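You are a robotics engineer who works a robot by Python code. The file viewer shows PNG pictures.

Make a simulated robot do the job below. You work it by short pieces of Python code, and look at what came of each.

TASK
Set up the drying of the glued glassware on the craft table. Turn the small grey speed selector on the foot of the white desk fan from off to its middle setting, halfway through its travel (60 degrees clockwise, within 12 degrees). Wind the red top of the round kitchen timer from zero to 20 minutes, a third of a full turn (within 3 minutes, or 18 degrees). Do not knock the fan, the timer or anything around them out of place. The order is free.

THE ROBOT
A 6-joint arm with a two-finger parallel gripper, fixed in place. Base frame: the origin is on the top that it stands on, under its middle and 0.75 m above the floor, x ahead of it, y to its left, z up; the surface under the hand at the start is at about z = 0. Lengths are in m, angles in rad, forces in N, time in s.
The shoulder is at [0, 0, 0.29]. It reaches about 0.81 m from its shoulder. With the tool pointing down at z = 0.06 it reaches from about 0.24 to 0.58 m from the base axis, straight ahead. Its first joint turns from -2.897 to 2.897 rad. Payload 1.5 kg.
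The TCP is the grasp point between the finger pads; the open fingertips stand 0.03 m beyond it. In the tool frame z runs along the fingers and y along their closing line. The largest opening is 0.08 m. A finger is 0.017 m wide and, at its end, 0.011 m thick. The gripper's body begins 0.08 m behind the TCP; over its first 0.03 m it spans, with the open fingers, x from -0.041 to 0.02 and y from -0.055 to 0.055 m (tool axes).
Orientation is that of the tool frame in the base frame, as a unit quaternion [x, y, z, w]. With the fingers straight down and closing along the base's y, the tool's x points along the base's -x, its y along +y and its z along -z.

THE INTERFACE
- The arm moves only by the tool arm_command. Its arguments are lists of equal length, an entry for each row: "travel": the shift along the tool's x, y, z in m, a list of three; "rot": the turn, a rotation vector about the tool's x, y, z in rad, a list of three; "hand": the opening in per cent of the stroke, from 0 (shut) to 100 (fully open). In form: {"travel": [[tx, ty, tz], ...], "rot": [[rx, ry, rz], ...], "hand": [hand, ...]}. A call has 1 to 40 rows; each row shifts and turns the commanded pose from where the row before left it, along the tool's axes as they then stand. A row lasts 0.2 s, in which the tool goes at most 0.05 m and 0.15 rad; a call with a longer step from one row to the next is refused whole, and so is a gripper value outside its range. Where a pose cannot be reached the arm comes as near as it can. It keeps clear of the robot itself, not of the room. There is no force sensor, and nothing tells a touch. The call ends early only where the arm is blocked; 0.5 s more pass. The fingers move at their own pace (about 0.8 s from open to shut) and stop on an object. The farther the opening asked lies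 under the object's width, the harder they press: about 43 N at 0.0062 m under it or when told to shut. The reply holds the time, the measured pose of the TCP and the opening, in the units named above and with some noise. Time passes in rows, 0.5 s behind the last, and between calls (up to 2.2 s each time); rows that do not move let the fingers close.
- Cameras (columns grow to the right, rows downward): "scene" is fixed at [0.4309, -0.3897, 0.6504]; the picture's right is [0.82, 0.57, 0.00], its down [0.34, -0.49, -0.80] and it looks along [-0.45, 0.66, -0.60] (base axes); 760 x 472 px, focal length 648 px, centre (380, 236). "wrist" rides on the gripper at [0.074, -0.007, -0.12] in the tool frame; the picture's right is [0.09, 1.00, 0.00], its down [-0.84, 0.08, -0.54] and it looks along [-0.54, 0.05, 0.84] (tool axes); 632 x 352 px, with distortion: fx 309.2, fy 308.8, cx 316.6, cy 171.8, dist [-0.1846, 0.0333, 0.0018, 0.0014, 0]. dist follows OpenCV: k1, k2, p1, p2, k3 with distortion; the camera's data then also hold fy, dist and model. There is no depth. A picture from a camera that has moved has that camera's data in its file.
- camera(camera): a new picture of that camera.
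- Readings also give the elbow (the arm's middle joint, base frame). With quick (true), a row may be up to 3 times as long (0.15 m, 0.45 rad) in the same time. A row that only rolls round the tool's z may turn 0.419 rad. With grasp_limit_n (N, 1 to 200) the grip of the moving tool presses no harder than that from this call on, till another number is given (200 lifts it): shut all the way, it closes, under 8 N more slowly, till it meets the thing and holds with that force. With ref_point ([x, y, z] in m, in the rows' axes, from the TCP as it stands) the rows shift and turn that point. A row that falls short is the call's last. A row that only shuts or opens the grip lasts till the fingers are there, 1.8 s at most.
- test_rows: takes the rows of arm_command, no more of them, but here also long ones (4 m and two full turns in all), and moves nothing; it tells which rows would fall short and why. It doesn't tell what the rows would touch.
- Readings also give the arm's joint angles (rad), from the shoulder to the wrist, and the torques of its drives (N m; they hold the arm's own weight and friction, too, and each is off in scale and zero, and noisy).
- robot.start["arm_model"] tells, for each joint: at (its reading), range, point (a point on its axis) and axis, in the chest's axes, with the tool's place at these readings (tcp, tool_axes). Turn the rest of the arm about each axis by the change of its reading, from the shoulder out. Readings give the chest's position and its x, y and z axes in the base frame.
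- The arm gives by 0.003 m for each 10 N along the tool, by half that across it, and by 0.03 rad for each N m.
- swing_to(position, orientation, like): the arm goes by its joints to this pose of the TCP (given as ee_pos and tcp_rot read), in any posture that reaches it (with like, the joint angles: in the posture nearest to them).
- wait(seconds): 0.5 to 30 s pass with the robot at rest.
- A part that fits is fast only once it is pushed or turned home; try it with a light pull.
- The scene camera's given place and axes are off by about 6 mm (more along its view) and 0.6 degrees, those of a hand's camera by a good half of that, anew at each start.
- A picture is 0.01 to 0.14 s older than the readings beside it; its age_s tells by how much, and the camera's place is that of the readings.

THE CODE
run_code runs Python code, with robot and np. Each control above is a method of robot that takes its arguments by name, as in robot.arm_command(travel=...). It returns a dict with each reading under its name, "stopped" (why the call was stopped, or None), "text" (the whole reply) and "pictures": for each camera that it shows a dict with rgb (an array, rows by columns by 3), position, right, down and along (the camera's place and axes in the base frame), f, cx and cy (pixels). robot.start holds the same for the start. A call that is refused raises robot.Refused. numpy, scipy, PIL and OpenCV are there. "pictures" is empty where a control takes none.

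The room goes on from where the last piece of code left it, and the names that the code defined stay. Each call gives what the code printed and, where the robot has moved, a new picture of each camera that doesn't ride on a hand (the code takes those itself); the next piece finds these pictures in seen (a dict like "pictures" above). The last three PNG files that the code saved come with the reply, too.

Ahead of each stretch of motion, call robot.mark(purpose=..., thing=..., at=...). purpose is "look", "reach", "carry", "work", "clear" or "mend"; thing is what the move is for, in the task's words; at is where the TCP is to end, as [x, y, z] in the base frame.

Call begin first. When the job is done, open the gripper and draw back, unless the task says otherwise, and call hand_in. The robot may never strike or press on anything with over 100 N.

Request:
begin()

```text
The code runs in /workdir/runs/start0.
time_s: 0.0
ee_pos: [-0.0778, 0.4087, 0.1599]
tcp_rot: [0.0, 1.0, 0.001, 0.0]
opening: 0.0803
joint angles: [-1.761, 0.527, 0.0, 1.709, -0.284, 1.059, 1.477]
joint torques: [-0.44, -8.91, 0.06, -5.82, 0.0, 0.0, -0.06]
elbow: [-0.0351, 0.1728, 0.5362]
chest position: [0.0002, -0.0009, 0.2912]
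chest axes: [[1.0, 0.0, 0.0], [0.0, 1.0, 0.0], [0.0, 0.0, 1.0]]
at 0 s; pictures: scene
```

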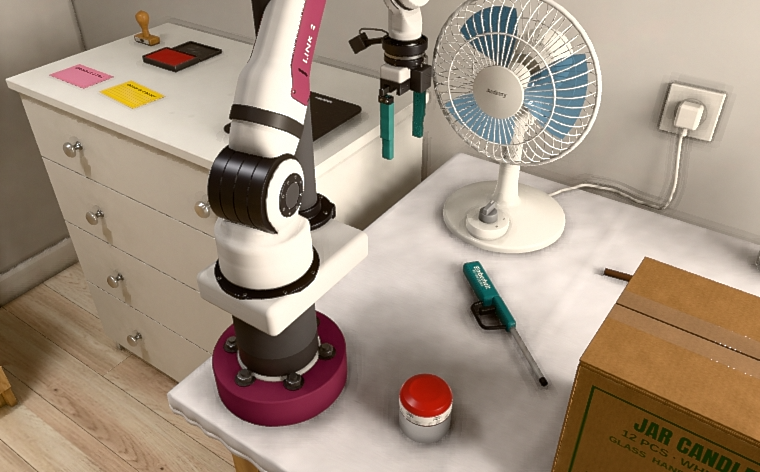

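```python
import pprint
from PIL import Image
s=robot.start
for k,v in s.items():
    if k!='pictures': print(k, v)
for k,p in s['pictures'].items():
    print(k,{a:b for a,b in p.items() if a!='rgb'})
r=robot.camera(camera='wrist')
p=r['pictures']['wrist']
print({a:b for a,b in p.items() if a!='rgb'})
Image.fromarray(p['rgb']).resize((1264,704),Image.LANCZOS).save('w0.png')
im=Image.fromarray(s['pictures']['scene']['rgb'])
im.crop((430,160,590,270)).resize((1280,880),Image.LANCZOS).save('fan0.png')
im.crop((370,350,490,460)).resize((960,880),Image.LANCZOS).save('timer0.png')
```

```text
stopped None
text time_s: 0.0
ee_pos: [-0.0778, 0.4087, 0.1599]
tcp_rot: [0.0, 1.0, 0.001, 0.0]
opening: 0.0803
joint angles: [-1.761, 0.527, 0.0, 1.709, -0.284, 1.059, 1.477]
joint torques: [-0.44, -8.91, 0.06, -5.82, 0.0, 0.0, -0.06]
elbow: [-0.0351, 0.1728, 0.5362]
chest position: [0.0002, -0.0009, 0.2912]
chest axes: [[1.0, 0.0, 0.0], [0.0, 1.0, 0.0], [0.0, 0.0, 1.0]]
time_s 0.0
ee_pos [-0.0778, 0.4087, 0.1599]
tcp_rot [0.0, 1.0, 0.001, 0.0]
opening 0.0803
joint angles [-1.761, 0.527, 0.0, 1.709, -0.284, 1.059, 1.477]
joint torques [-0.44, -8.91, 0.06, -5.82, 0.0, 0.0, -0.06]
elbow [-0.0351, 0.1728, 0.5362]
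chest position [0.0002, -0.0009, 0.2912]
chest axes [[1.0, 0.0, 0.0], [0.0, 1.0, 0.0], [0.0, 0.0, 1.0]]
arm_model {'at': [-1.76069, 0.52691, 0.0, 1.70903, -0.28466, 1.05907, 1.47602], 'range': [[-2.86234, 2.86234], [-1.46608, 2.05949], [0.0, 0.0], [0.03491, 2.56563], [-2.86234, 2.86234], [-2.86234, 2.86234], [-3.00197, 3.00197]], 'point': [[0.0, 0.0, -0.1], [0.0, 0.0, 0.0], [-0.0085, 0.0444, 0.0778], [-0.0334, 0.1736, 0.2443], [-0.0502, 0.261, 0.2126], [-0.0785, 0.4081, 0.095], [-0.0785, 0.4082, 0.025]], 'axis': [[0.0, 0.0, -1.0], [-0.982, -0.1888, 0.0], [0.0, 0.0, 0.0], [-0.982, -0.1888, 0.0], [-0.1486, 0.7727, -0.6172], [-0.8621, 0.0821, -0.5], [-0.0001, 0.0003, -1.0]], 'slides': [False, False, False, False, False, False, False], 'tcp': [-0.0785, 0.4082, -0.13], 'tool_axes': [[-1.0, 0.0, 0.0001], [0.0, 1.0, 0.0003], [-0.0001, 0.0003, -1.0]]}
scene {'position': array([ 0.4309, -0.3897,  0.6504]), 'right': array([0.8245, 0.5658, 0.    ]), 'down': array([ 0.3371, -0.4913, -0.8031]), 'along': array([-0.4544,  0.6622, -0.5958]), 'f': 648.4, 'cx': 380.0, 'cy': 236.0, 'age_s': 0.08}
wrist {'position': array([-0.1519,  0.4001,  0.2815]), 'right': array([-0.0936,  0.9957,  0.0014]), 'down': array([0.837 , 0.0779, 0.5417]), 'along': array([ 0.5392,  0.0518, -0.8405]), 'f': 309.2, 'cx': 316.6, 'cy': 171.8, 'fy': 308.8, 'dist': array([-0.1846,  0.0333,  0.0018,  0.0014,  0.    ]), 'model': 'radial', 'age_s': 0.034}
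{'position': array([-0.1519,  0.4001,  0.2815]), 'right': array([-0.0936,  0.9957,  0.0014]), 'down': array([0.837 , 0.0779, 0.5417]), 'along': array([ 0.5392,  0.0518, -0.8405]), 'f': 309.2, 'cx': 316.6, 'cy': 171.8, 'fy': 308.8, 'dist': array([-0.1846,  0.0333,  0.0018,  0.0014,  0.    ]), 'model': 'radial', 'age_s': 0.034}
at 0 s; pictures: w0.png, fan0.png, timer0.png
```

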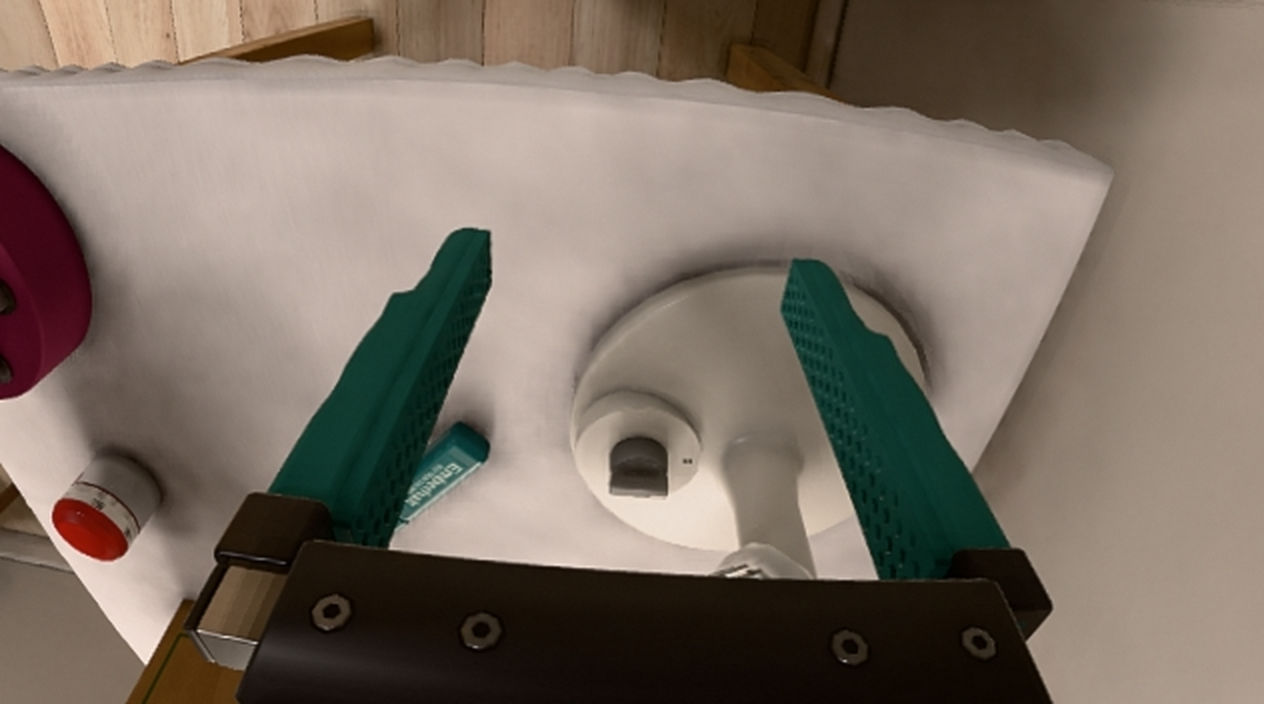

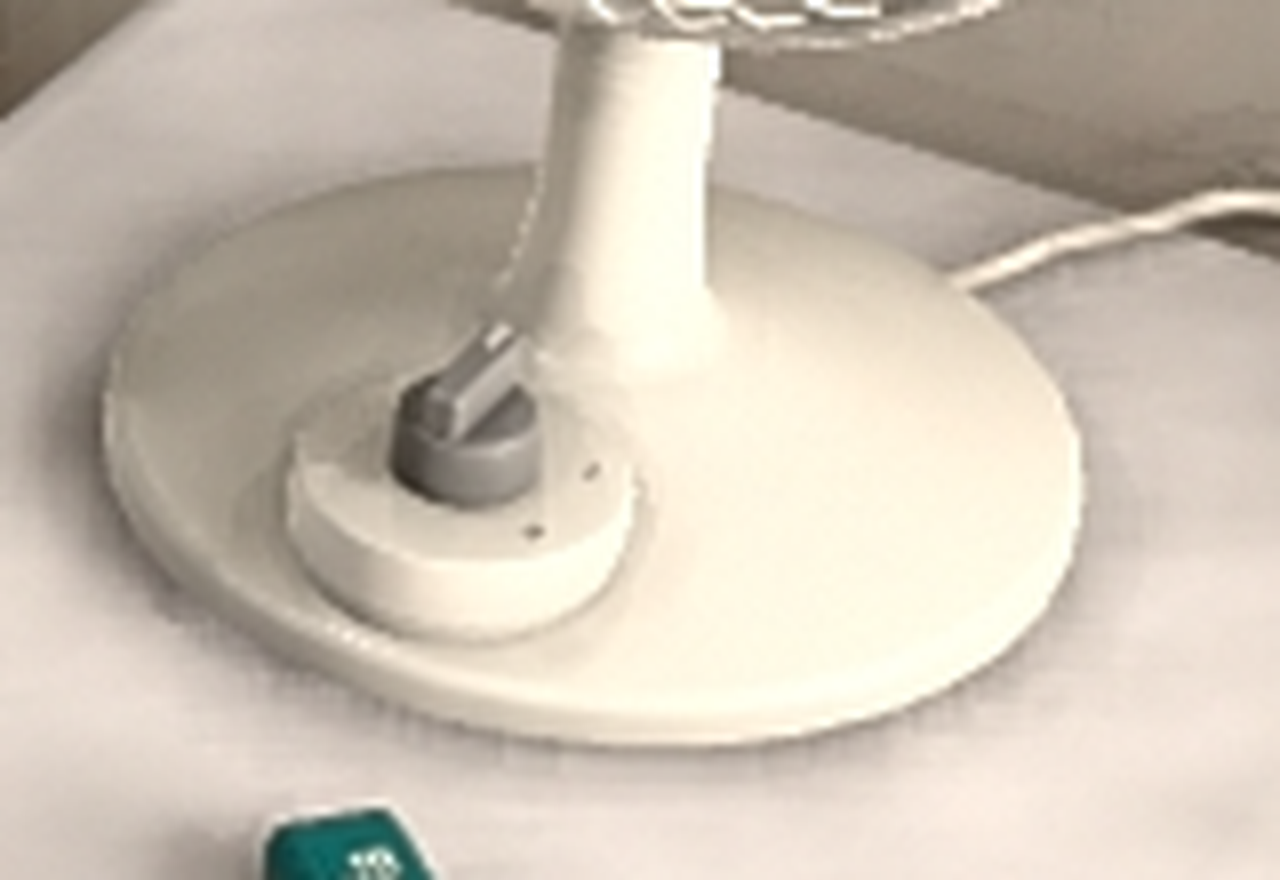

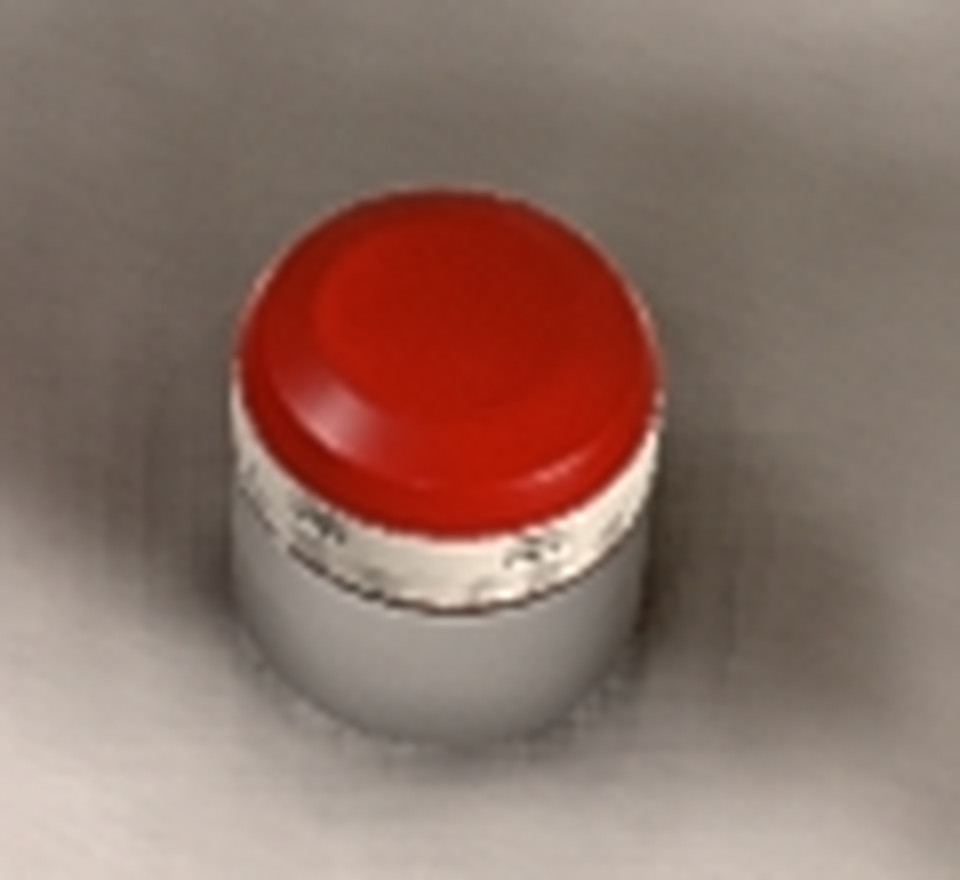

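```python
import cv2
from scipy.spatial.transform import Rotation as Rot
def ray(p,u,v):
    if 'dist' in p:
        K=np.array([[p['f'],0,p['cx']],[0,p['fy'],p['cy']],[0,0,1]])
        x,y=cv2.undistortPointsIter(np.array([[[u,v]]],float),K,np.array(p['dist']),None,None,(3,100,1e-9))[0,0]
    else:
        x,y=(u-p['cx'])/p['f'],(v-p['cy'])/p['f']
    d=x*np.array(p['right'])+y*np.array(p['down'])+np.array(p['along'])
    return np.array(p['position']),d/np.linalg.norm(d)
def proj(p,P):
    P=np.atleast_2d(P)-np.array(p['position'])
    c=np.stack([P@p['right'],P@p['down'],P@p['along']],1)
    x,y=c[:,0]/c[:,2],c[:,1]/c[:,2]
    if 'dist' in p:
        k1,k2,p1,p2,k3=p['dist']; r2=x*x+y*y; f=1+k1*r2+k2*r2**2
        x,y=x*f+2*p1*x*y+p2*(r2+2*x*x), y*f+p1*(r2+2*y*y)+2*p2*x*y
        return np.stack([p['f']*x+p['cx'],p['fy']*y+p['cy']],1)
    return np.stack([p['f']*x+p['cx'],p['f']*y+p['cy']],1)
def onz(p,u,v,z):
    o,d=ray(p,u,v); return o+d*(z-o[2])/d[2]
def tri(*obs):
    A=np.zeros((3,3));b=np.zeros(3);R=[]
    for p,u,v in obs:
        o,d=ray(p,u,v);M=np.eye(3)-np.outer(d,d);A+=M;b+=M@o;R.append((o,M))
    X=np.linalg.solve(A,b);return X,[round(float(np.linalg.norm(M@(X-o))),4) for o,M in R]
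def avg(cam,n=8):
    ps=[robot.camera(camera=cam)['pictures'][cam] for i in range(n)]
    p=dict(ps[-1]);p['rgb']=np.mean([q['rgb'].astype(float) for q in ps],0).round().astype(np.uint8)
    for k in ['position','right','down','along']: p[k]=np.mean([q[k] for q in ps],0)
    return p
def crop(p,box,sc,name,pts=None,gain=1.0,grid=0):
    x0,y0,x1,y1=box
    a=np.clip(p['rgb'][y0:y1,x0:x1].astype(float)*gain,0,255).astype(np.uint8)
    a=cv2.resize(a,None,fx=sc,fy=sc,interpolation=cv2.INTER_CUBIC)
    if grid:
        for x in range((x0//grid+1)*grid,x1,grid):
            X=int((x-x0+.5)*sc);cv2.line(a,(X,0),(X,12),(255,255,0),1);cv2.putText(a,str(x),(X-12,26),0,.45,(255,255,0),1)
        for y in range((y0//grid+1)*grid,y1,grid):
            Y=int((y-y0+.5)*sc);cv2.line(a,(0,Y),(12,Y),(255,255,0),1);cv2.putText(a,str(y),(14,Y+5),0,.45,(255,255,0),1)
    if pts is not None:
        for u,v in pts: cv2.circle(a,(int((u-x0+.5)*sc),int((v-y0+.5)*sc)),1,(0,255,0),-1)
    Image.fromarray(a).save(name)
S0=avg('scene');W0=avg('wrist')
crop(W0,(275,180,375,270),11,'a.png',gain=1.3,grid=10)
crop(W0,(15,215,95,290),12,'b.png',gain=1.4,grid=10)
crop(S0,(460,190,520,245),16,'c.png',grid=10)
print('knob',tri((S0,489.5,207),(W0,319,246)))
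print('timer',tri((S0,426,389),(W0,43,265)))
```

```text
knob (array([0.08259953, 0.42679164, 0.06071799]), [0.0032, 0.0032])
timer (array([0.18729308, 0.0493469 , 0.05637747]), [0.0061, 0.0061])
at 0 s; pictures: a.png, b.png, c.png
```

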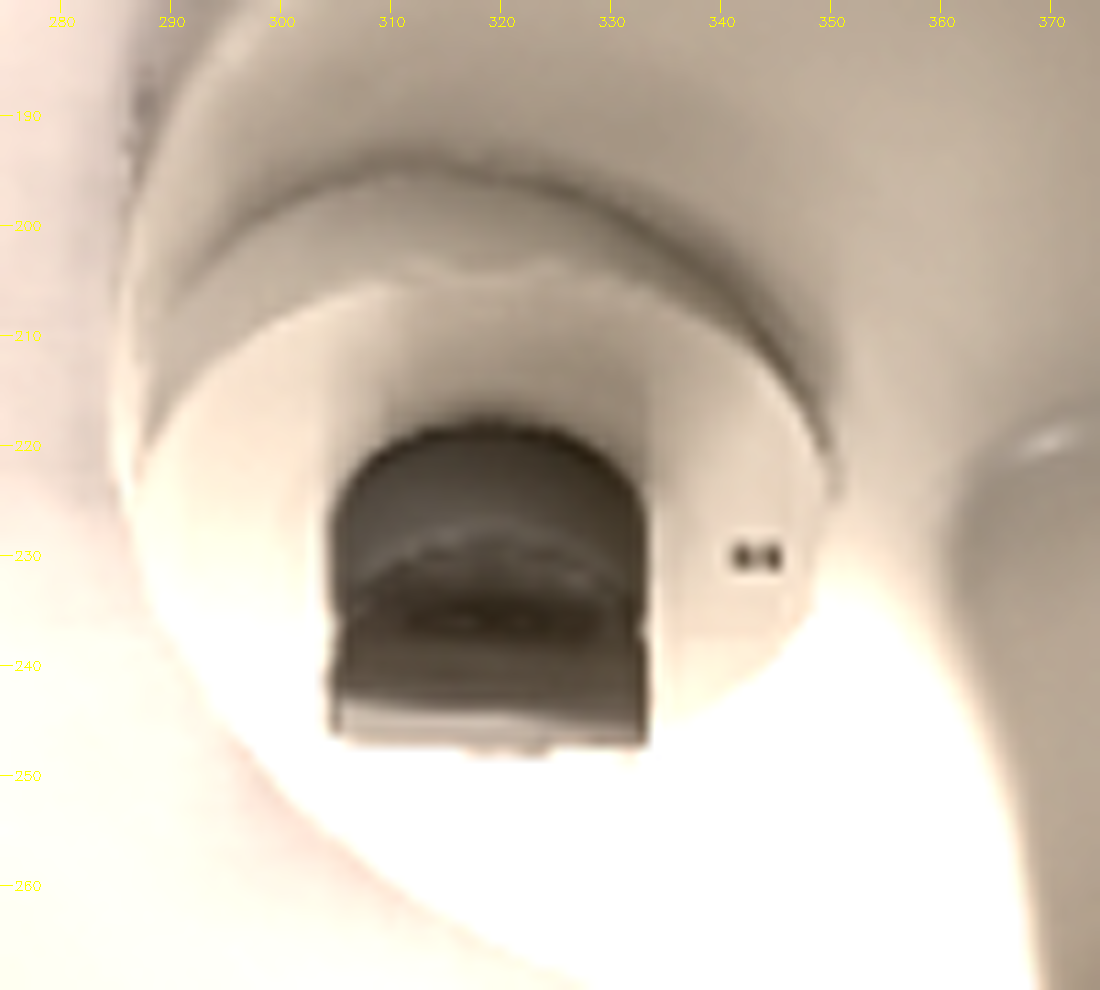

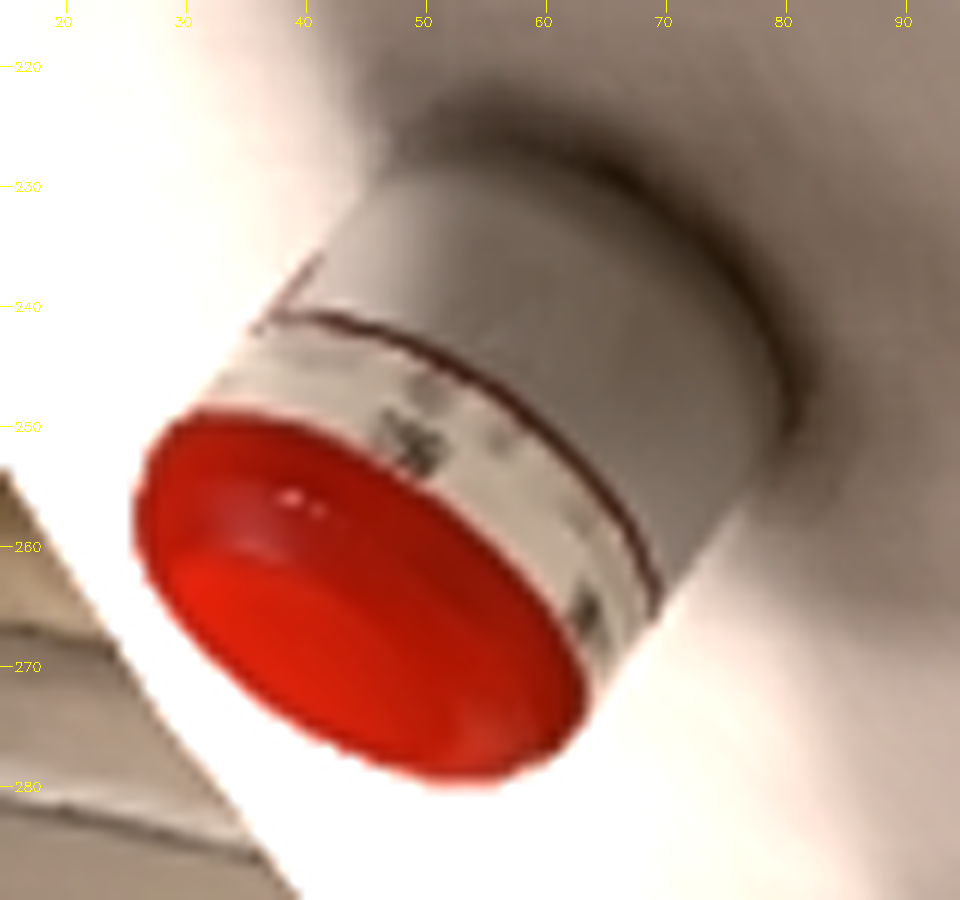

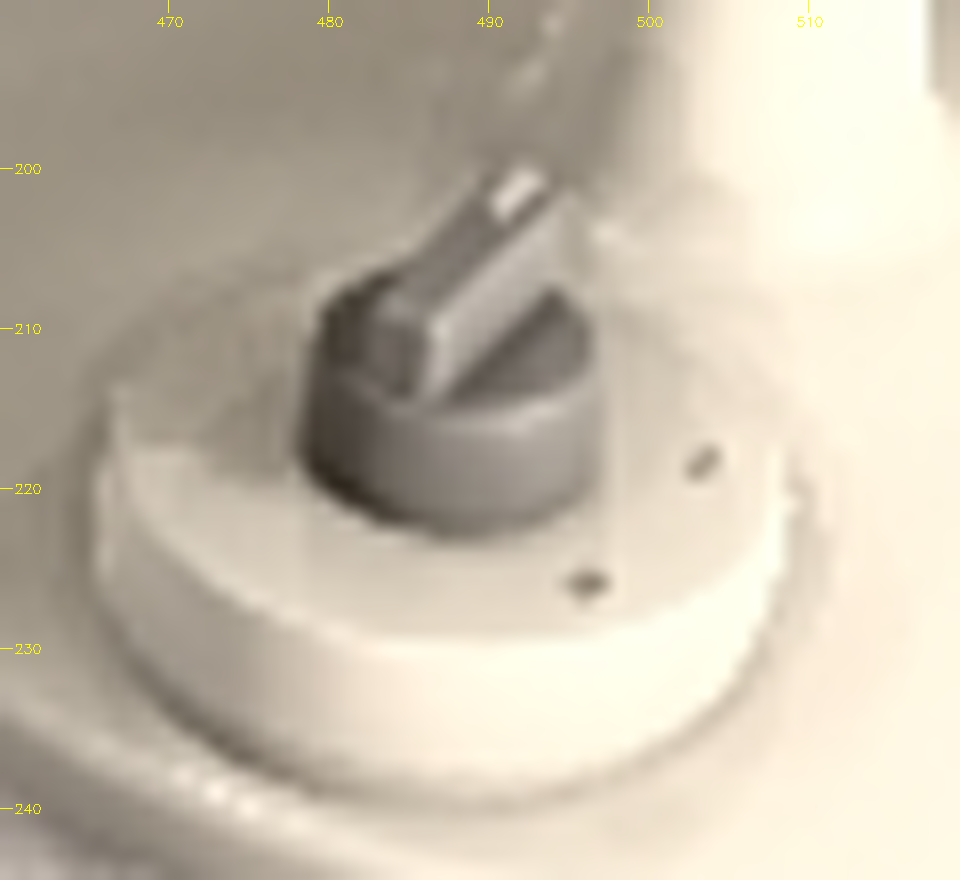

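```python
crop(S0,(340,0,640,270),4,'a.png',grid=20)
crop(W0,(200,90,500,310),4,'b.png',grid=20,gain=1.2)
crop(S0,(340,0,450,170),6,'c.png',grid=10)
```

```text
at 0 s; pictures: a.png, b.png, c.png
```

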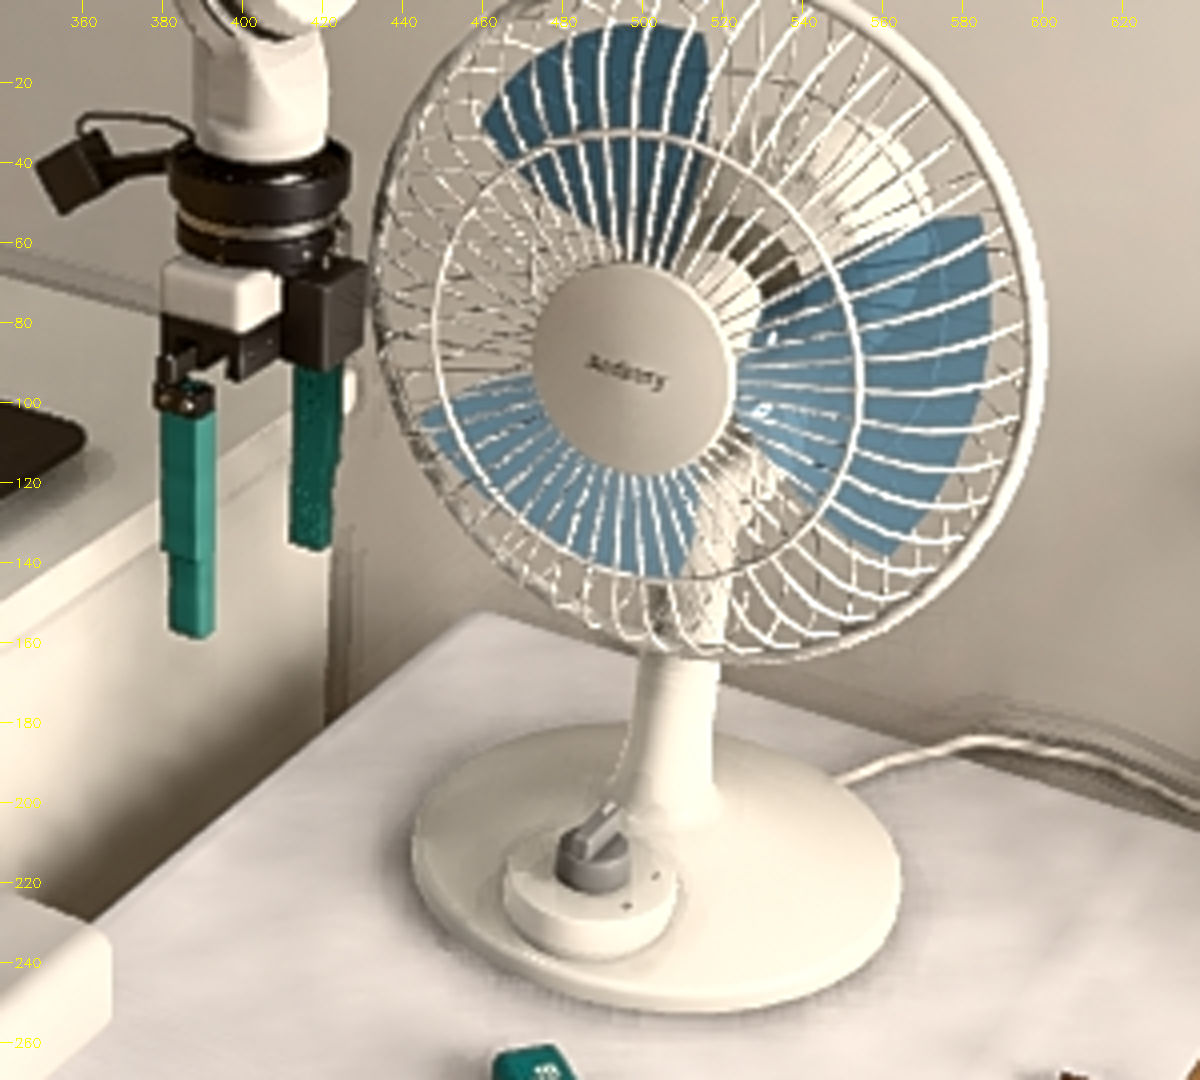

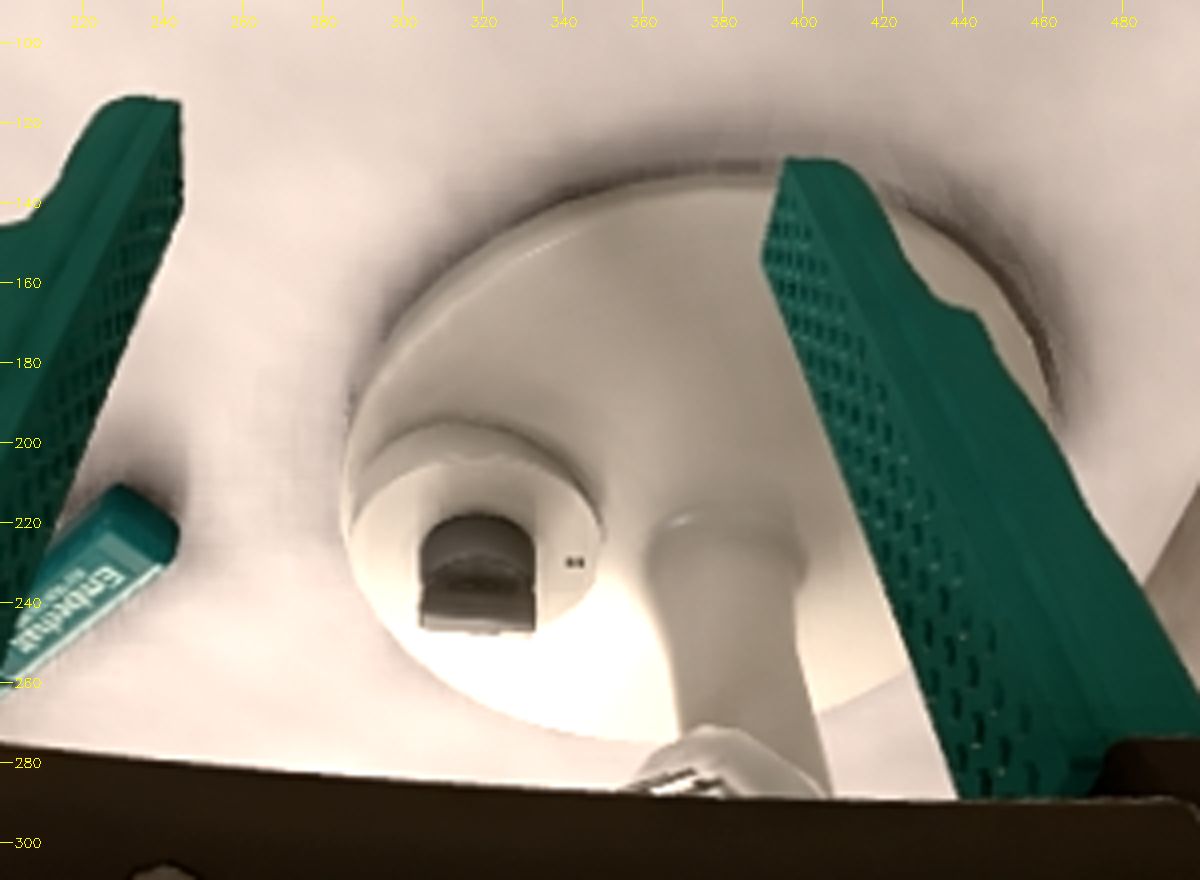

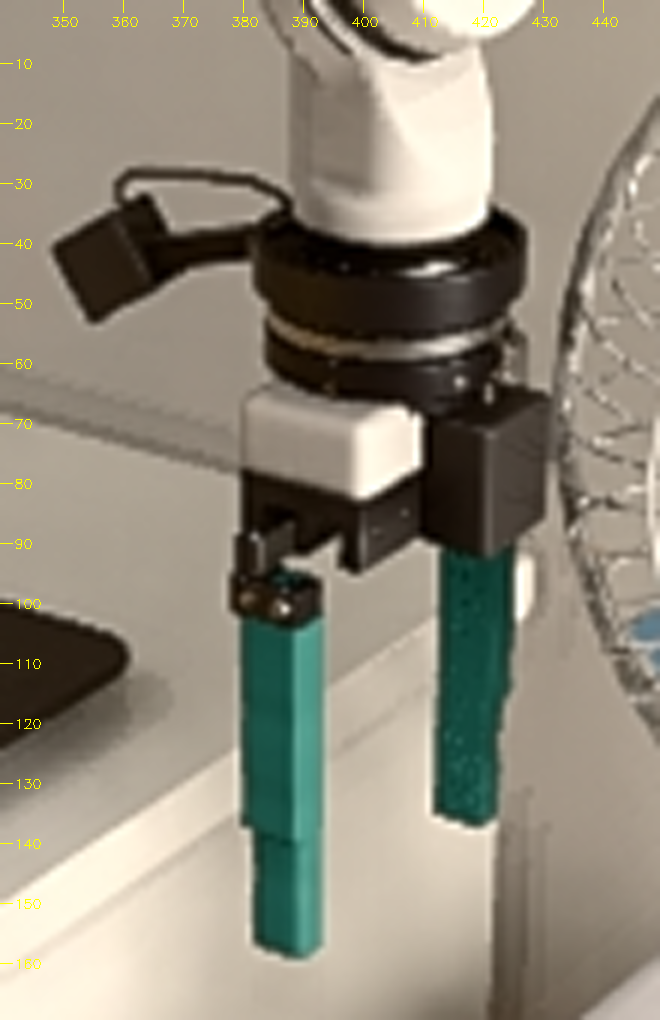

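```python
from scipy.optimize import least_squares
T0=np.array([-0.0780,0.4085,0.1600]);R0=Rot.from_quat([0,1,0.0005,0]).as_matrix()
for sy in(-1,1):
    for sx in (1,-1):
        for yy in (0.04,0.051):
            P=T0+R0@np.array([sx*0.0085,sy*yy,0.03])
            print(sx,sy*yy,proj(S0,P).round(1),proj(W0,P).round(1))
print('off mark?',onz(W0,343.3,230,0.035))
print('blade ends',tri((S0,484.5,208.3),(W0,305,244.8)),tri((S0,492.8,200.3),(W0,333,246)))
# foot outline
def A(x,y): return (340+x/4-.5,y/4-.5)
def B(x,y): return (200+x/4-.5,90+y/4-.5)
fs=[A(413,850),A(425,900),A(480,960),A(580,1000),A(700,1012),A(800,995),A(870,955),A(901,890),A(880,825),A(835,778),A(760,742),A(600,723),A(500,745),A(440,790)]
for q in fs: print(onz(S0,*q,0.008).round(3))
fw=[B(342,480),B(350,410),B(400,320),B(500,235),B(600,192),B(720,172),B(960,245),B(1030,320),B(1050,390),B(880,680),B(810,712),B(620,738),B(500,712),B(410,650),B(360,575)]
for q in fw: print(onz(W0,*q,0.008).round(3))
def fitc(P):
    P=np.array(P)[:,:2]
    r=least_squares(lambda c:np.linalg.norm(P-c[:2],axis=1)-c[2],[*P.mean(0),0.05]);return r.x.round(4),np.abs(r.fun).max().round(4)
print(fitc([onz(S0,*q,0.008) for q in fs]),fitc([onz(W0,*q,0.008) for q in fw]))
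```

```text
1 -0.04 [[381.5 156.2]] [[245.4 115.7]]
1 -0.051 [[377.6 159. ]] [[225.1 114.3]]
-1 -0.04 [[390.2 159.1]] [[246.  143.9]]
-1 -0.051 [[386.4 162. ]] [[226.6 142.5]]
1 0.04 [[408.1 136.8]] [[393.9 128.5]]
1 0.051 [[411.6 134.3]] [[413.2 130.5]]
-1 0.04 [[416.6 139.5]] [[387.4 155.5]]
-1 0.051 [[420.  136.9]] [[405.9 157.2]]
off mark? [0.07864877 0.45126801 0.035     ]
blade ends (array([0.07949537, 0.41279729, 0.0642492 ]), [0.0041, 0.0041]) (array([0.07978806, 0.44153555, 0.06356575]), [0.0045, 0.0045])
[-0.008  0.445  0.008]
[0.015 0.415 0.008]
[0.055 0.391 0.008]
[0.101 0.39  0.008]
[0.144 0.41  0.008]
[0.173 0.443 0.008]
[0.186 0.485 0.008]
[0.179 0.537 0.008]
[0.153 0.579 0.008]
[0.121 0.604 0.008]
[0.08  0.613 0.008]
[0.011 0.586 0.008]
[-0.018  0.542  0.008]
[-0.022  0.493  0.008]
[0.078 0.386 0.008]
[0.053 0.387 0.008]
[0.022 0.399 0.008]
[-0.005  0.422  0.008]
[-0.02   0.445  0.008]
[-0.028  0.474  0.008]
[-0.014  0.542  0.008]
[0.006 0.569 0.008]
[0.029 0.583 0.008]
[0.15  0.568 0.008]
[0.168 0.548 0.008]
[0.185 0.484 0.008]
[0.175 0.442 0.008]
[0.147 0.41  0.008]
[0.115 0.392 0.008]
(array([0.0812, 0.4999, 0.1085]), np.float64(0.0048)) (array([0.0781, 0.4902, 0.1065]), np.float64(0.0019))
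at 0 s; pictures: none, as the robot has not moved
```

```python
def shifted(p,du,dv):
    q=dict(p);q['cx']=p['cx']+du;q['cy']=p['cy']+dv;return q
S=shifted(S0,3.6,-2.2)
print('blade ends',tri((S,484.5,208.3),(W0,305,244.8)),tri((S,492.8,200.3),(W0,333,246)))
print(fitc([onz(S,*q,0.008) for q in fs]),fitc([onz(S,*q,0.012) for q in fs]))
rim=[A(*q) for q in [(1038,330),(1020,205),(955,100),(835,0),(1012,480),(940,575),(850,635),(760,660),(640,650),(540,595),(450,500),(392,390),(375,280),(388,180),(432,85),(505,12)]]
ring=[A(*q) for q in [(620,133),(720,160),(800,230),(850,320),(860,400),(840,490),(780,555),(690,578),(600,560),(510,495),(450,400),(435,310),(455,220),(520,155)]]
hub=[A(*q) for q in [(625,261),(690,285),(728,340),(735,390),(705,455),(650,476),(580,452),(540,400),(532,350),(560,285)]]
def nrm(yaw,pit): return np.array([np.sin(yaw)*np.cos(pit),-np.cos(yaw)*np.cos(pit),np.sin(pit)])
def cres(p,pts,c,n,r):
    out=[]
    for q in pts:
        o,d=ray(p,*q);X=o+d*((c-o)@n)/(d@n);out.append(np.linalg.norm(X-c)-r)
    return out
def f(x):
    c=x[:3];n=nrm(x[3],x[4])
    ax=(c[0]-0.079)*np.cos(x[3])+(c[1]-0.497)*np.sin(x[3])
    return cres(S,rim,c,n,x[5])+cres(S,ring,c+n*x[6],n,x[7])+cres(S,hub,c+n*x[8],n,x[9])+[ax]
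r=least_squares(f,[0.079,0.45,0.28,0,0.1,0.13,0.04,0.08,0.05,0.035]);print(r.x.round(4),np.abs(r.fun).max())
cage=r.x
print('stem',onz(W0,380,228,0.03), onz(S,507,200,0.03))
```

```text
blade ends (array([0.07732566, 0.41065783, 0.0627735 ]), [0.0008, 0.0008]) (array([0.07745135, 0.43930772, 0.06219934]), [0.0012, 0.0012])
(array([0.079 , 0.4903, 0.1078]), np.float64(0.0044)) (array([0.0812, 0.4848, 0.1071]), np.float64(0.0044))
[ 0.0792  0.4487  0.2647 -0.0009  0.0062  0.1306  0.0354  0.0822  0.0415
  0.0396] 0.0033482201832226305
stem [0.0770222 0.4927782 0.03     ] [0.07803956 0.50123799 0.03      ]
at 0 s; pictures: none, as the robot has not moved
```

```python
print('timer top',tri((S,425.3,388.5),(W0,40.5,269.5)))
print('timer base front',onz(S,425,442,0.0),onz(S0,425,442,0.0))
for z in (0.05,0.06,0.07): print(z,onz(S,425.3,388.5,z),onz(S,399,397,z-.012),onz(S,452,397,z-.012))
for z in (0.12,0.15,0.18,0.2): print('box',z,onz(S,580,360,z).round(3),onz(S,645,257,z).round(3),onz(S,760,428,z).round(3))
print('lighter',onz(S,470,265,0.02),onz(S,545,383,0.005))
AM=robot.start['arm_model'];CH=np.array([0,0,0.29])
def fk(q,allp=False):
    Rm=np.eye(3);t=np.zeros(3);pts=[]
    for i in range(7):
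        a=np.array(AM['axis'][i],float);pt=np.array(AM['point'][i])
        pts.append(Rm@pt+t+CH)
        if np.linalg.norm(a)<.5: continue
        Ri=Rot.from_rotvec(a/np.linalg.norm(a)*(q[i]-AM['at'][i])).as_matrix()
        t=t+Rm@(pt-Ri@pt);Rm=Rm@Ri
    P=Rm@np.array(AM['tcp'])+t+CH;Rt=Rm@np.array(AM['tool_axes']).T
    return (P,Rt,pts) if allp else (P,Rt)
LO=np.array([a for a,b in AM['range']]);HI=np.array([b for a,b in AM['range']]);IDX=[0,1,3,4,5,6]
def ik(P,Rt,q0):
    def f(x):
        q=np.zeros(7);q[IDX]=x;p,R=fk(q)
        return np.r_[p-P,0.2*Rot.from_matrix(R@Rt.T).as_rotvec()]
    r=least_squares(f,np.clip(np.array(q0)[IDX],LO[IDX]+1e-4,HI[IDX]-1e-4),bounds=(LO[IDX],HI[IDX]))
    q=np.zeros(7);q[IDX]=r.x;return q,np.linalg.norm(r.fun)
def tool(az,tilt,roll=0):
    # tool z leans by tilt from straight down toward azimuth az; roll 0: camera side (tool x) is up/forward
    az,tilt,roll=np.radians([az,tilt,roll])
    h=np.array([np.cos(az),np.sin(az),0]);z=h*np.sin(tilt)+np.array([0,0,-np.cos(tilt)])
    x=h*np.cos(tilt)+np.array([0,0,np.sin(tilt)]);y=np.cross(z,x)
    return np.stack([x,y,z],1)@Rot.from_rotvec([0,0,roll]).as_matrix()
K=np.array([0.0774,0.425,0.055]);q0=np.array(AM['at'])
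for roll in (0,180):
  for tilt in (45,55,65):
    q=q0
    for az in (90,60,30):
        Rt=tool(az,tilt,roll);P=K-Rt[:,2]*0.027
        q,e=ik(P,Rt,q);print(roll,tilt,az,q.round(2),round(e,4))
crop(S0,(180,120,400,440),3,'a.png',grid=20)
crop(S0,(520,220,760,472),4,'b.png',grid=20)
```

```text
timer top (array([0.18895605, 0.04378395, 0.06090109]), [0.0024, 0.0024])
timer base front [0.20727658 0.02215175 0.        ] [0.20918516 0.02714572 0.        ]
0.05 [0.18617791 0.05359475 0.05      ] [0.16230501 0.03393267 0.038     ] [0.21402875 0.06942726 0.038     ]
0.06 [0.19025389 0.04621142 0.06      ] [0.16669095 0.02701509 0.048     ] [0.21757008 0.06193008 0.048     ]
0.07 [0.19432987 0.0388281  0.07      ] [0.17107689 0.02009751 0.058     ] [0.22111141 0.0544329  0.058     ]
box 0.12 [0.333 0.131 0.12 ] [0.338 0.351 0.12 ] [0.51  0.145 0.12 ]
box 0.15 [0.338 0.101 0.15 ] [0.343 0.31  0.15 ] [0.506 0.115 0.15 ]
box 0.18 [0.344 0.072 0.18 ] [0.348 0.268 0.18 ] [0.501 0.085 0.18 ]
box 0.2 [0.348 0.052 0.2  ] [0.352 0.24  0.2  ] [0.498 0.065 0.2  ]
lighter [0.1046789  0.31970216 0.02      ] [0.28902331 0.18078457 0.005     ]
0 45 90 [-1.27  0.65  0.    2.41  2.59  0.82 -0.18] 0.0
0 45 60 [-1.36  0.69  0.    2.46  2.86  0.98 -0.03] 0.0517
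0 45 30 [-1.8   0.75  0.    2.07  1.84 -0.86  2.9 ] 0.0
0 55 90 [-1.44  0.63  0.    2.4   0.35 -0.79  3.  ] 0.0627
0 55 60 [-1.71  0.68  0.    2.29  1.17 -0.84  3.  ] 0.0412
0 55 30 [-1.87  0.83  0.    2.02  1.9  -1.06  3.  ] 0.0134
0 65 90 [-1.43  0.67  0.    2.43  0.36 -0.97  3.  ] 0.0872
0 65 60 [-1.77  0.74  0.    2.25  1.3  -0.98  3.  ] 0.0664
0 65 30 [-1.91  0.92  0.    1.93  2.01 -1.22  3.  ] 0.0349
180 45 90 [-1.27  0.65  0.    2.41 -0.12 -0.83  0.25] 0.0
180 45 60 [-1.61  0.66  0.    2.36  0.85 -0.8   0.11] 0.0
180 45 30 [-1.8   0.75  0.    2.07  1.84 -0.86 -0.24] 0.0
180 55 90 [-1.23  0.78  0.    2.47  0.03 -1.25  0.3 ] 0.0
180 55 60 [-1.67  0.79  0.    2.41  0.93 -1.18  0.36] 0.0
180 55 30 [-1.88  0.85  0.    2.06  1.81 -1.09  0.02] 0.0
180 65 90 [-1.2   0.96  0.    2.47  0.17 -1.69  0.4 ] 0.0
180 65 60 [-1.73  0.95  0.    2.41  1.09 -1.55  0.6 ] 0.0
180 65 30 [-1.94  0.97  0.    2.03  1.85 -1.32  0.22] 0.0
at 0 s; pictures: a.png, b.png
```

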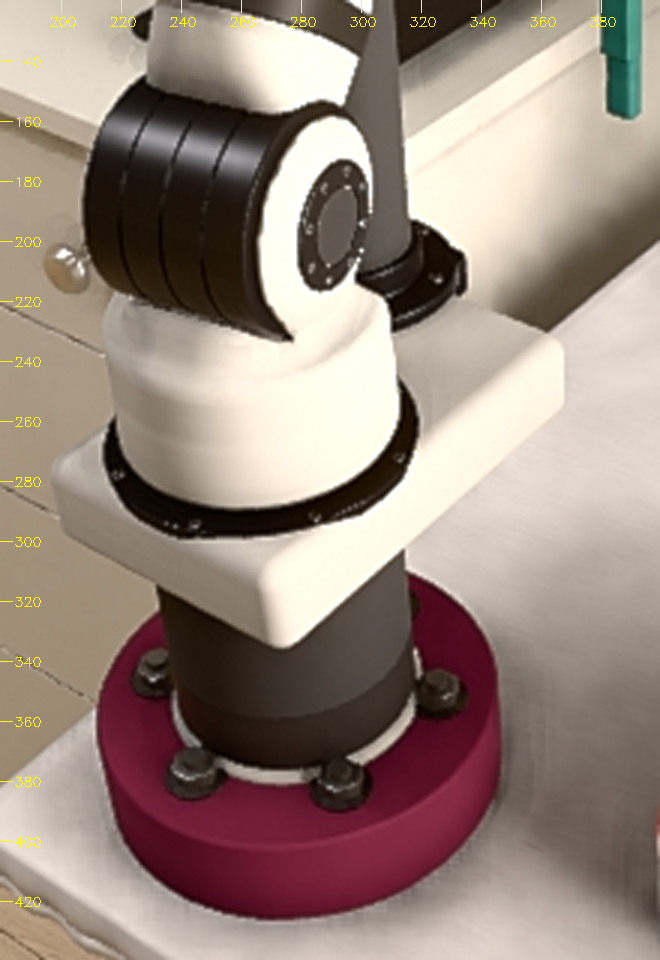

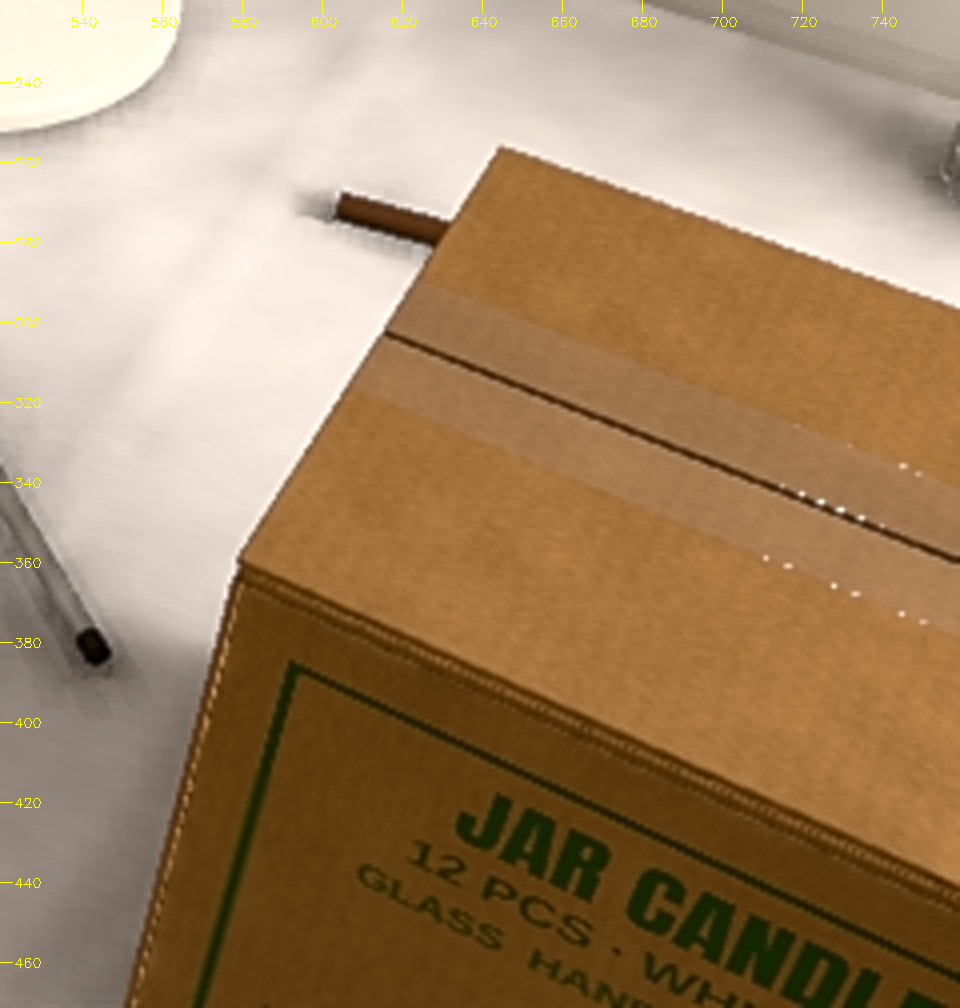

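```python
for z in (0,0.05,0.1,0.15,0.17,0.19,0.21,0.29): print(z,proj(S,[0,0,z]).round(1))
for z in (0.16,0.18,0.2):
    print(z,[onz(S,*q,z).round(3)[:2].tolist() for q in [(272,320),(367,235),(198,275),(300,212)]])
Tc=T0.copy();Rc=R0.copy()
def rows_for(poses,T,R,hands):
    tr=[];ro=[]
    for P,Rt in poses:
        tr.append((R.T@(P-T)).tolist());ro.append(Rot.from_matrix(R.T@Rt).as_rotvec().tolist());T,R=P,Rt
    return dict(travel=tr,rot=ro,hand=[float(h) for h in hands])
def test(poses):
    try:
        r=robot.test_rows(**rows_for(poses,Tc,Rc,[100]*len(poses)));return r['text']
    except robot.Refused as e: return 'REF '+str(e)
for roll,tilt in ((180,45),(180,55),(0,62)):
    for az in (90,60,30):
        Rt=tool(az,tilt,roll);P=K-Rt[:,2]*0.027
        print(roll,tilt,az,test([(P,Rt)]));print()
```

```text
0 [[279.7 376.8]]
0.05 [[275.9 350. ]]
0.1 [[271.8 321.1]]
0.15 [[267.4 290. ]]
0.17 [[265.5 276.8]]
0.19 [[263.6 263.2]]
0.21 [[261.6 249.2]]
0.29 [[252.9 187.9]]
0.16 [[0.046, -0.041], [0.041, 0.141], [-0.076, -0.034], [-0.062, 0.133]]
0.18 [[0.062, -0.055], [0.057, 0.12], [-0.056, -0.049], [-0.042, 0.111]]
0.2 [[0.077, -0.069], [0.073, 0.098], [-0.035, -0.063], [-0.022, 0.09]]
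180 45 90 would fall short: row 1 (row 1: the arm would meet the robot's body; short by 0.165 m and 1.588 rad; another posture of the arm reaches the last pose)

180 45 60 would fall short: row 1 (row 1: the arm would meet the robot's body; short by 0.139 m and 1.047 rad; another posture of the arm reaches the last pose)

180 45 30 every row is in reach

180 55 90 would fall short: row 1 (row 1: the arm would meet the robot's body; short by 0.17 m and 1.693 rad; another posture of the arm reaches the last pose)

180 55 60 would fall short: row 1 (row 1: the arm would meet the robot's body; short by 0.149 m and 1.222 rad; another posture of the arm reaches the last pose)

180 55 30 every row is in reach

0 62 90 would fall short: row 1 (row 1: the arm would meet the robot's body; short by 0.174 m and 1.763 rad; another posture of the arm reaches the last pose)

0 62 60 would fall short: row 1 (row 1: the arm would meet the robot's body; short by 0.166 m and 2.182 rad; another posture of the arm reaches the last pose)

0 62 30 would fall short: row 1 (row 1: the arm would meet the robot's body; short by 0.16 m and 2.635 rad; another posture of the arm reaches the last pose)
at 0 s; pictures: scene
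```

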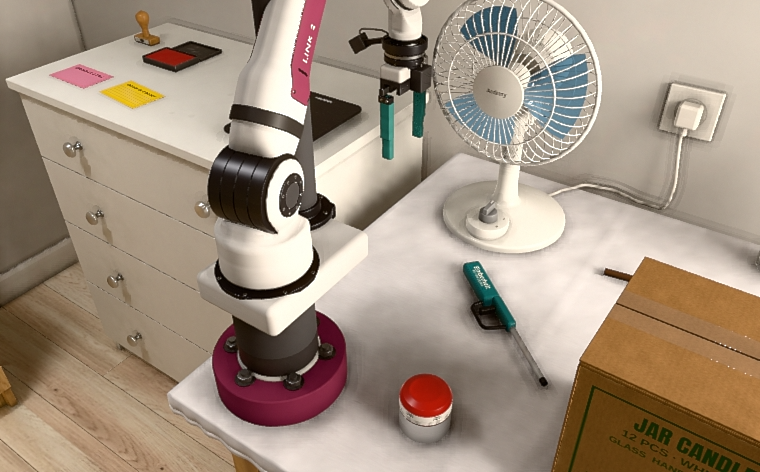

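```python
def fanpose(az,tilt,back=0.0,K=K):
    Rt=tool(az,tilt,180);return K-Rt[:,2]*(0.027+back),Rt
for tilt in (52,58,62):
    print(tilt,test([fanpose(a,tilt) for a in (30,45,60,75,90)]+[fanpose(90,tilt,b) for b in (0.01,0.02,0.03,0.04,0.05)]))
    q=np.array([-1.88,0.85,0,2.06,1.81,-1.09,0.02])
    for a,b in ((30,0.04),(30,0),(60,0),(75,0),(90,0),(90,0.02),(90,0.04)):
        q,e=ik(*fanpose(a,tilt,b),q);print('   ',a,b,q.round(2),round(e,4),fk(q,True)[2][5].round(3))
TM=np.array([0.189,0.045,0.04])
def timpose(az,tilt,back=0.0,TM=TM,roll=0):
    Rt=tool(az,tilt,roll);return TM-Rt[:,2]*(0.027+back),Rt
via=[(np.array([0.15,0.28,0.2]),tool(240,10)),(np.array([0.24,0.12,0.16]),tool(250,15))]
for tilt in (0,5,10,15,20,25):
    print(tilt,test(via+[timpose(253,tilt,0.05)]+[timpose(a,tilt) for a in range(253,132,-20)]+[timpose(133,tilt,0.05)]))
    q=np.array([-0.3,0.5,0,2.4,0,0.3,0])
    for a in (253,193,133):
        q,e=ik(*timpose(a,tilt),q);print('   ',a,q.round(2),round(e,4))
```

```text
52 would fall short: row 4, 5, 6, 7, 8, 9, 10 (row 4: joint 4 at its end (1 is at the shoulder); short by 0.006 m and 0.227 rad; no clear posture reaches the last pose from here; it does with the tool turned by [-0.262, 0.0, 0.0] rad about the base axes)
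    30 0.04 [-1.95  0.73  0.    2.11  1.94 -1.05 -0.1 ] 0.0 [-0.122  0.31   0.235]
    30 0 [-1.85  0.82  0.    2.07  1.81 -1.02 -0.05] 0.0 [-0.095  0.326  0.21 ]
    60 0 [-1.66  0.74  0.    2.4   0.89 -1.07  0.29] 0.0 [-0.022  0.253  0.21 ]
    75 0 [-1.46  0.74  0.    2.47  0.46 -1.15  0.32] 0.0 [0.026 0.233 0.21 ]
    90 0 [-1.24  0.74  0.    2.46 -0.01 -1.12  0.28] 0.0 [0.077 0.226 0.21 ]
    90 0.02 [-1.22  0.68  0.    2.52 -0.03 -1.14  0.28] 0.0 [0.077 0.211 0.222]
    90 0.04 [-1.19  0.62  0.    2.57 -0.09 -1.1   0.28] 0.0053 [0.081 0.2   0.235]
58 would fall short: row 4, 5, 6, 7, 8, 9, 10 (row 4: joint 4 at its end (1 is at the shoulder); short by 0.008 m and 0.279 rad; no clear posture reaches the last pose from here; it does with the tool turned by [-0.192, 0.105, 0.157] rad about the base axes)
    30 0.04 [-2.    0.81  0.    2.1   1.94 -1.18  0.05] 0.0 [-0.137  0.301  0.21 ]
    30 0 [-1.9   0.88  0.    2.06  1.82 -1.16  0.08] 0.0 [-0.108  0.318  0.188]
    60 0 [-1.69  0.83  0.    2.42  0.97 -1.29  0.43] 0.0 [-0.029  0.24   0.188]
    75 0 [-1.47  0.84  0.    2.49  0.55 -1.42  0.44] 0.0 [0.022 0.219 0.188]
    90 0 [-1.22  0.83  0.    2.48  0.07 -1.38  0.33] 0.0 [0.077 0.211 0.188]
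    90 0.02 [-1.19  0.79  0.    2.55  0.06 -1.42  0.33] 0.0 [0.077 0.194 0.199]
    90 0.04 [-1.13  0.75  0.    2.57 -0.04 -1.38  0.32] 0.0122 [0.087 0.188 0.207]
62 would fall short: row 4, 5, 6, 7, 8, 9, 10 (row 4: joint 4 at its end (1 is at the shoulder); short by 0.009 m and 0.279 rad; no clear posture reaches the last pose from here; it does with the tool turned by [-0.192, 0.087, 0.157] rad about the base axes)
    30 0.04 [-2.03  0.87  0.    2.09  1.96 -1.27  0.14] 0.0 [-0.146  0.296  0.192]
    30 0 [-1.92  0.93  0.    2.04  1.83 -1.25  0.16] 0.0 [-0.115  0.314  0.173]
    60 0 [-1.72  0.9   0.    2.42  1.04 -1.44  0.53] 0.0 [-0.034  0.232  0.173]
    75 0 [-1.48  0.91  0.    2.5   0.63 -1.6   0.52] 0.0 [0.02  0.21  0.173]
    90 0 [-1.21  0.9   0.    2.48  0.13 -1.56  0.37] 0.0 [0.077 0.202 0.173]
    90 0.02 [-1.17  0.87  0.    2.55  0.12 -1.6   0.37] 0.0 [0.077 0.185 0.183]
    90 0.04 [-1.11  0.86  0.    2.57  0.03 -1.6   0.35] 0.0131 [0.088 0.176 0.186]
0 would fall short: row 1, 2, 3, 4, 5, 6, 7, 8, 9, 10, 11 (row 1: the arm would meet the robot's body; short by 0.255 m and 1.012 rad; no clear posture reaches the last pose from here; it does with the tool turned by [-0.175, 0.192, 0.0] rad about the base axes)
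    253 [-0.23  0.37  0.    2.57 -0.08  0.32 -1.12] 0.0192
    193 [-0.23  0.37  0.    2.57 -0.08  0.32 -0.07] 0.0191
    133 [-0.23  0.37  0.    2.57 -0.08  0.32  0.97] 0.0191
5 would fall short: row 1, 2, 3, 4, 5, 6, 7, 8, 9, 10, 11 (row 1: the arm would meet the robot's body; short by 0.255 m and 1.012 rad; no clear posture reaches the last pose from here; it does with the tool turned by [-0.175, 0.192, 0.017] rad about the base axes)
    253 [-0.33  0.37  0.    2.57 -0.33  0.35 -0.81] 0.0112
    193 [-0.23  0.37  0.    2.57 -0.09  0.36 -0.09] 0.0046
    133 [-0.14  0.37  0.    2.57  0.15  0.35  0.64] 0.0113
10 would fall short: row 1, 2, 3, 4, 5, 6, 7, 8, 9, 10, 11 (row 1: the arm would meet the robot's body; short by 0.255 m and 1.012 rad; another posture of the arm reaches the last pose)
    253 [-0.41  0.38  0.    2.57 -0.51  0.39 -0.57] 0.0023
    193 [-0.23  0.4   0.    2.51 -0.12  0.47 -0.11] 0.0
    133 [-0.06  0.38  0.    2.57  0.31  0.39  0.38] 0.0025
15 would fall short: row 1, 2, 3, 4, 5, 6, 7, 8, 9, 10, 11 (row 1: the arm would meet the robot's body; short by 0.255 m and 1.012 rad; another posture of the arm reaches the last pose)
    253 [-0.48  0.42  0.    2.52 -0.59  0.49 -0.48] 0.0
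    193 [-0.23  0.45  0.    2.43 -0.15  0.6  -0.15] 0.0
    133 [0.01 0.42 0.   2.53 0.35 0.49 0.23] 0.0
20 would fall short: row 1, 2, 3, 4, 5, 6, 7, 8, 9, 10, 11 (row 1: the arm would meet the robot's body; short by 0.255 m and 1.012 rad; another posture of the arm reaches the last pose)
    253 [-0.54  0.47  0.    2.47 -0.63  0.61 -0.44] 0.0
    193 [-0.23  0.51  0.    2.35 -0.19  0.74 -0.19] 0.0
    133 [0.07 0.47 0.   2.47 0.33 0.6  0.13] 0.0
25 would fall short: row 1, 2, 3, 4, 5, 6, 7, 8, 9, 10, 11 (row 1: the arm would meet the robot's body; short by 0.255 m and 1.012 rad; another posture of the arm reaches the last pose)
    253 [-0.59  0.52  0.    2.4  -0.67  0.72 -0.42] 0.0
    193 [-0.23  0.57  0.    2.26 -0.22  0.87 -0.23] 0.0
    133 [0.13 0.52 0.   2.41 0.3  0.71 0.05] 0.0
at 0 s; pictures: scene
```

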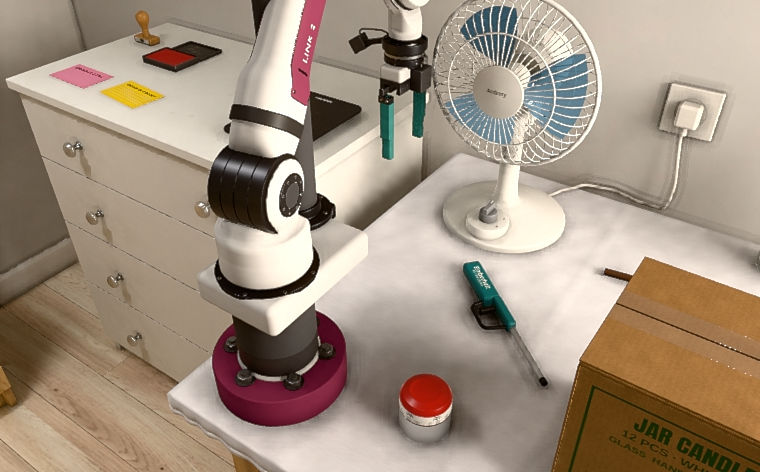

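```python
import re
def jpath(qs,n=4):
    out=[]
    for a,b in zip(qs[:-1],qs[1:]):
        for t in np.linspace(0,1,n+1)[1:]: out.append(fk(np.array(a)*(1-t)+np.array(b)*t))
    return out
def Q(**k):
    q=q0.copy()
    for a,b in k.items(): q[int(a[1])]=b
    return q
for name,qq in [('j1+',Q(j0=-0.5)),('j1-',Q(j0=-2.6)),('j2-',Q(j1=0.0)),('j2+',Q(j1=0.9)),('el+',Q(j3=2.5)),('el-',Q(j3=1.0))]:
    print(name,test(jpath([q0,qq],10))[:150])
for j2 in (0.55,0.6,0.65,0.7,0.8):
    print(j2,test(jpath([q0,Q(j1=j2)],1)+jpath([Q(j1=j2),Q(j1=j2,j0=-0.26)],15))[:150])
```

```text
j1+ every row is in reach
j1- every row is in reach
j2- would fall short: row 1, 2, 3, 4, 5, 6, 7, 8, 9, 10 (row 1: the arm would meet the robot's body; short by 0.016 m and 0.035 rad; no clear posture reac
j2+ every row is in reach
el+ would fall short: row 8, 9, 10 (row 8: the arm would meet the robot's body; short by 0.01 m and 0.017 rad; no clear posture reaches the last pose from
el- every row is in reach
0.55 every row is in reach
0.6 every row is in reach
0.65 every row is in reach
0.7 every row is in reach
0.8 every row is in reach
at 0 s; pictures: scene
```

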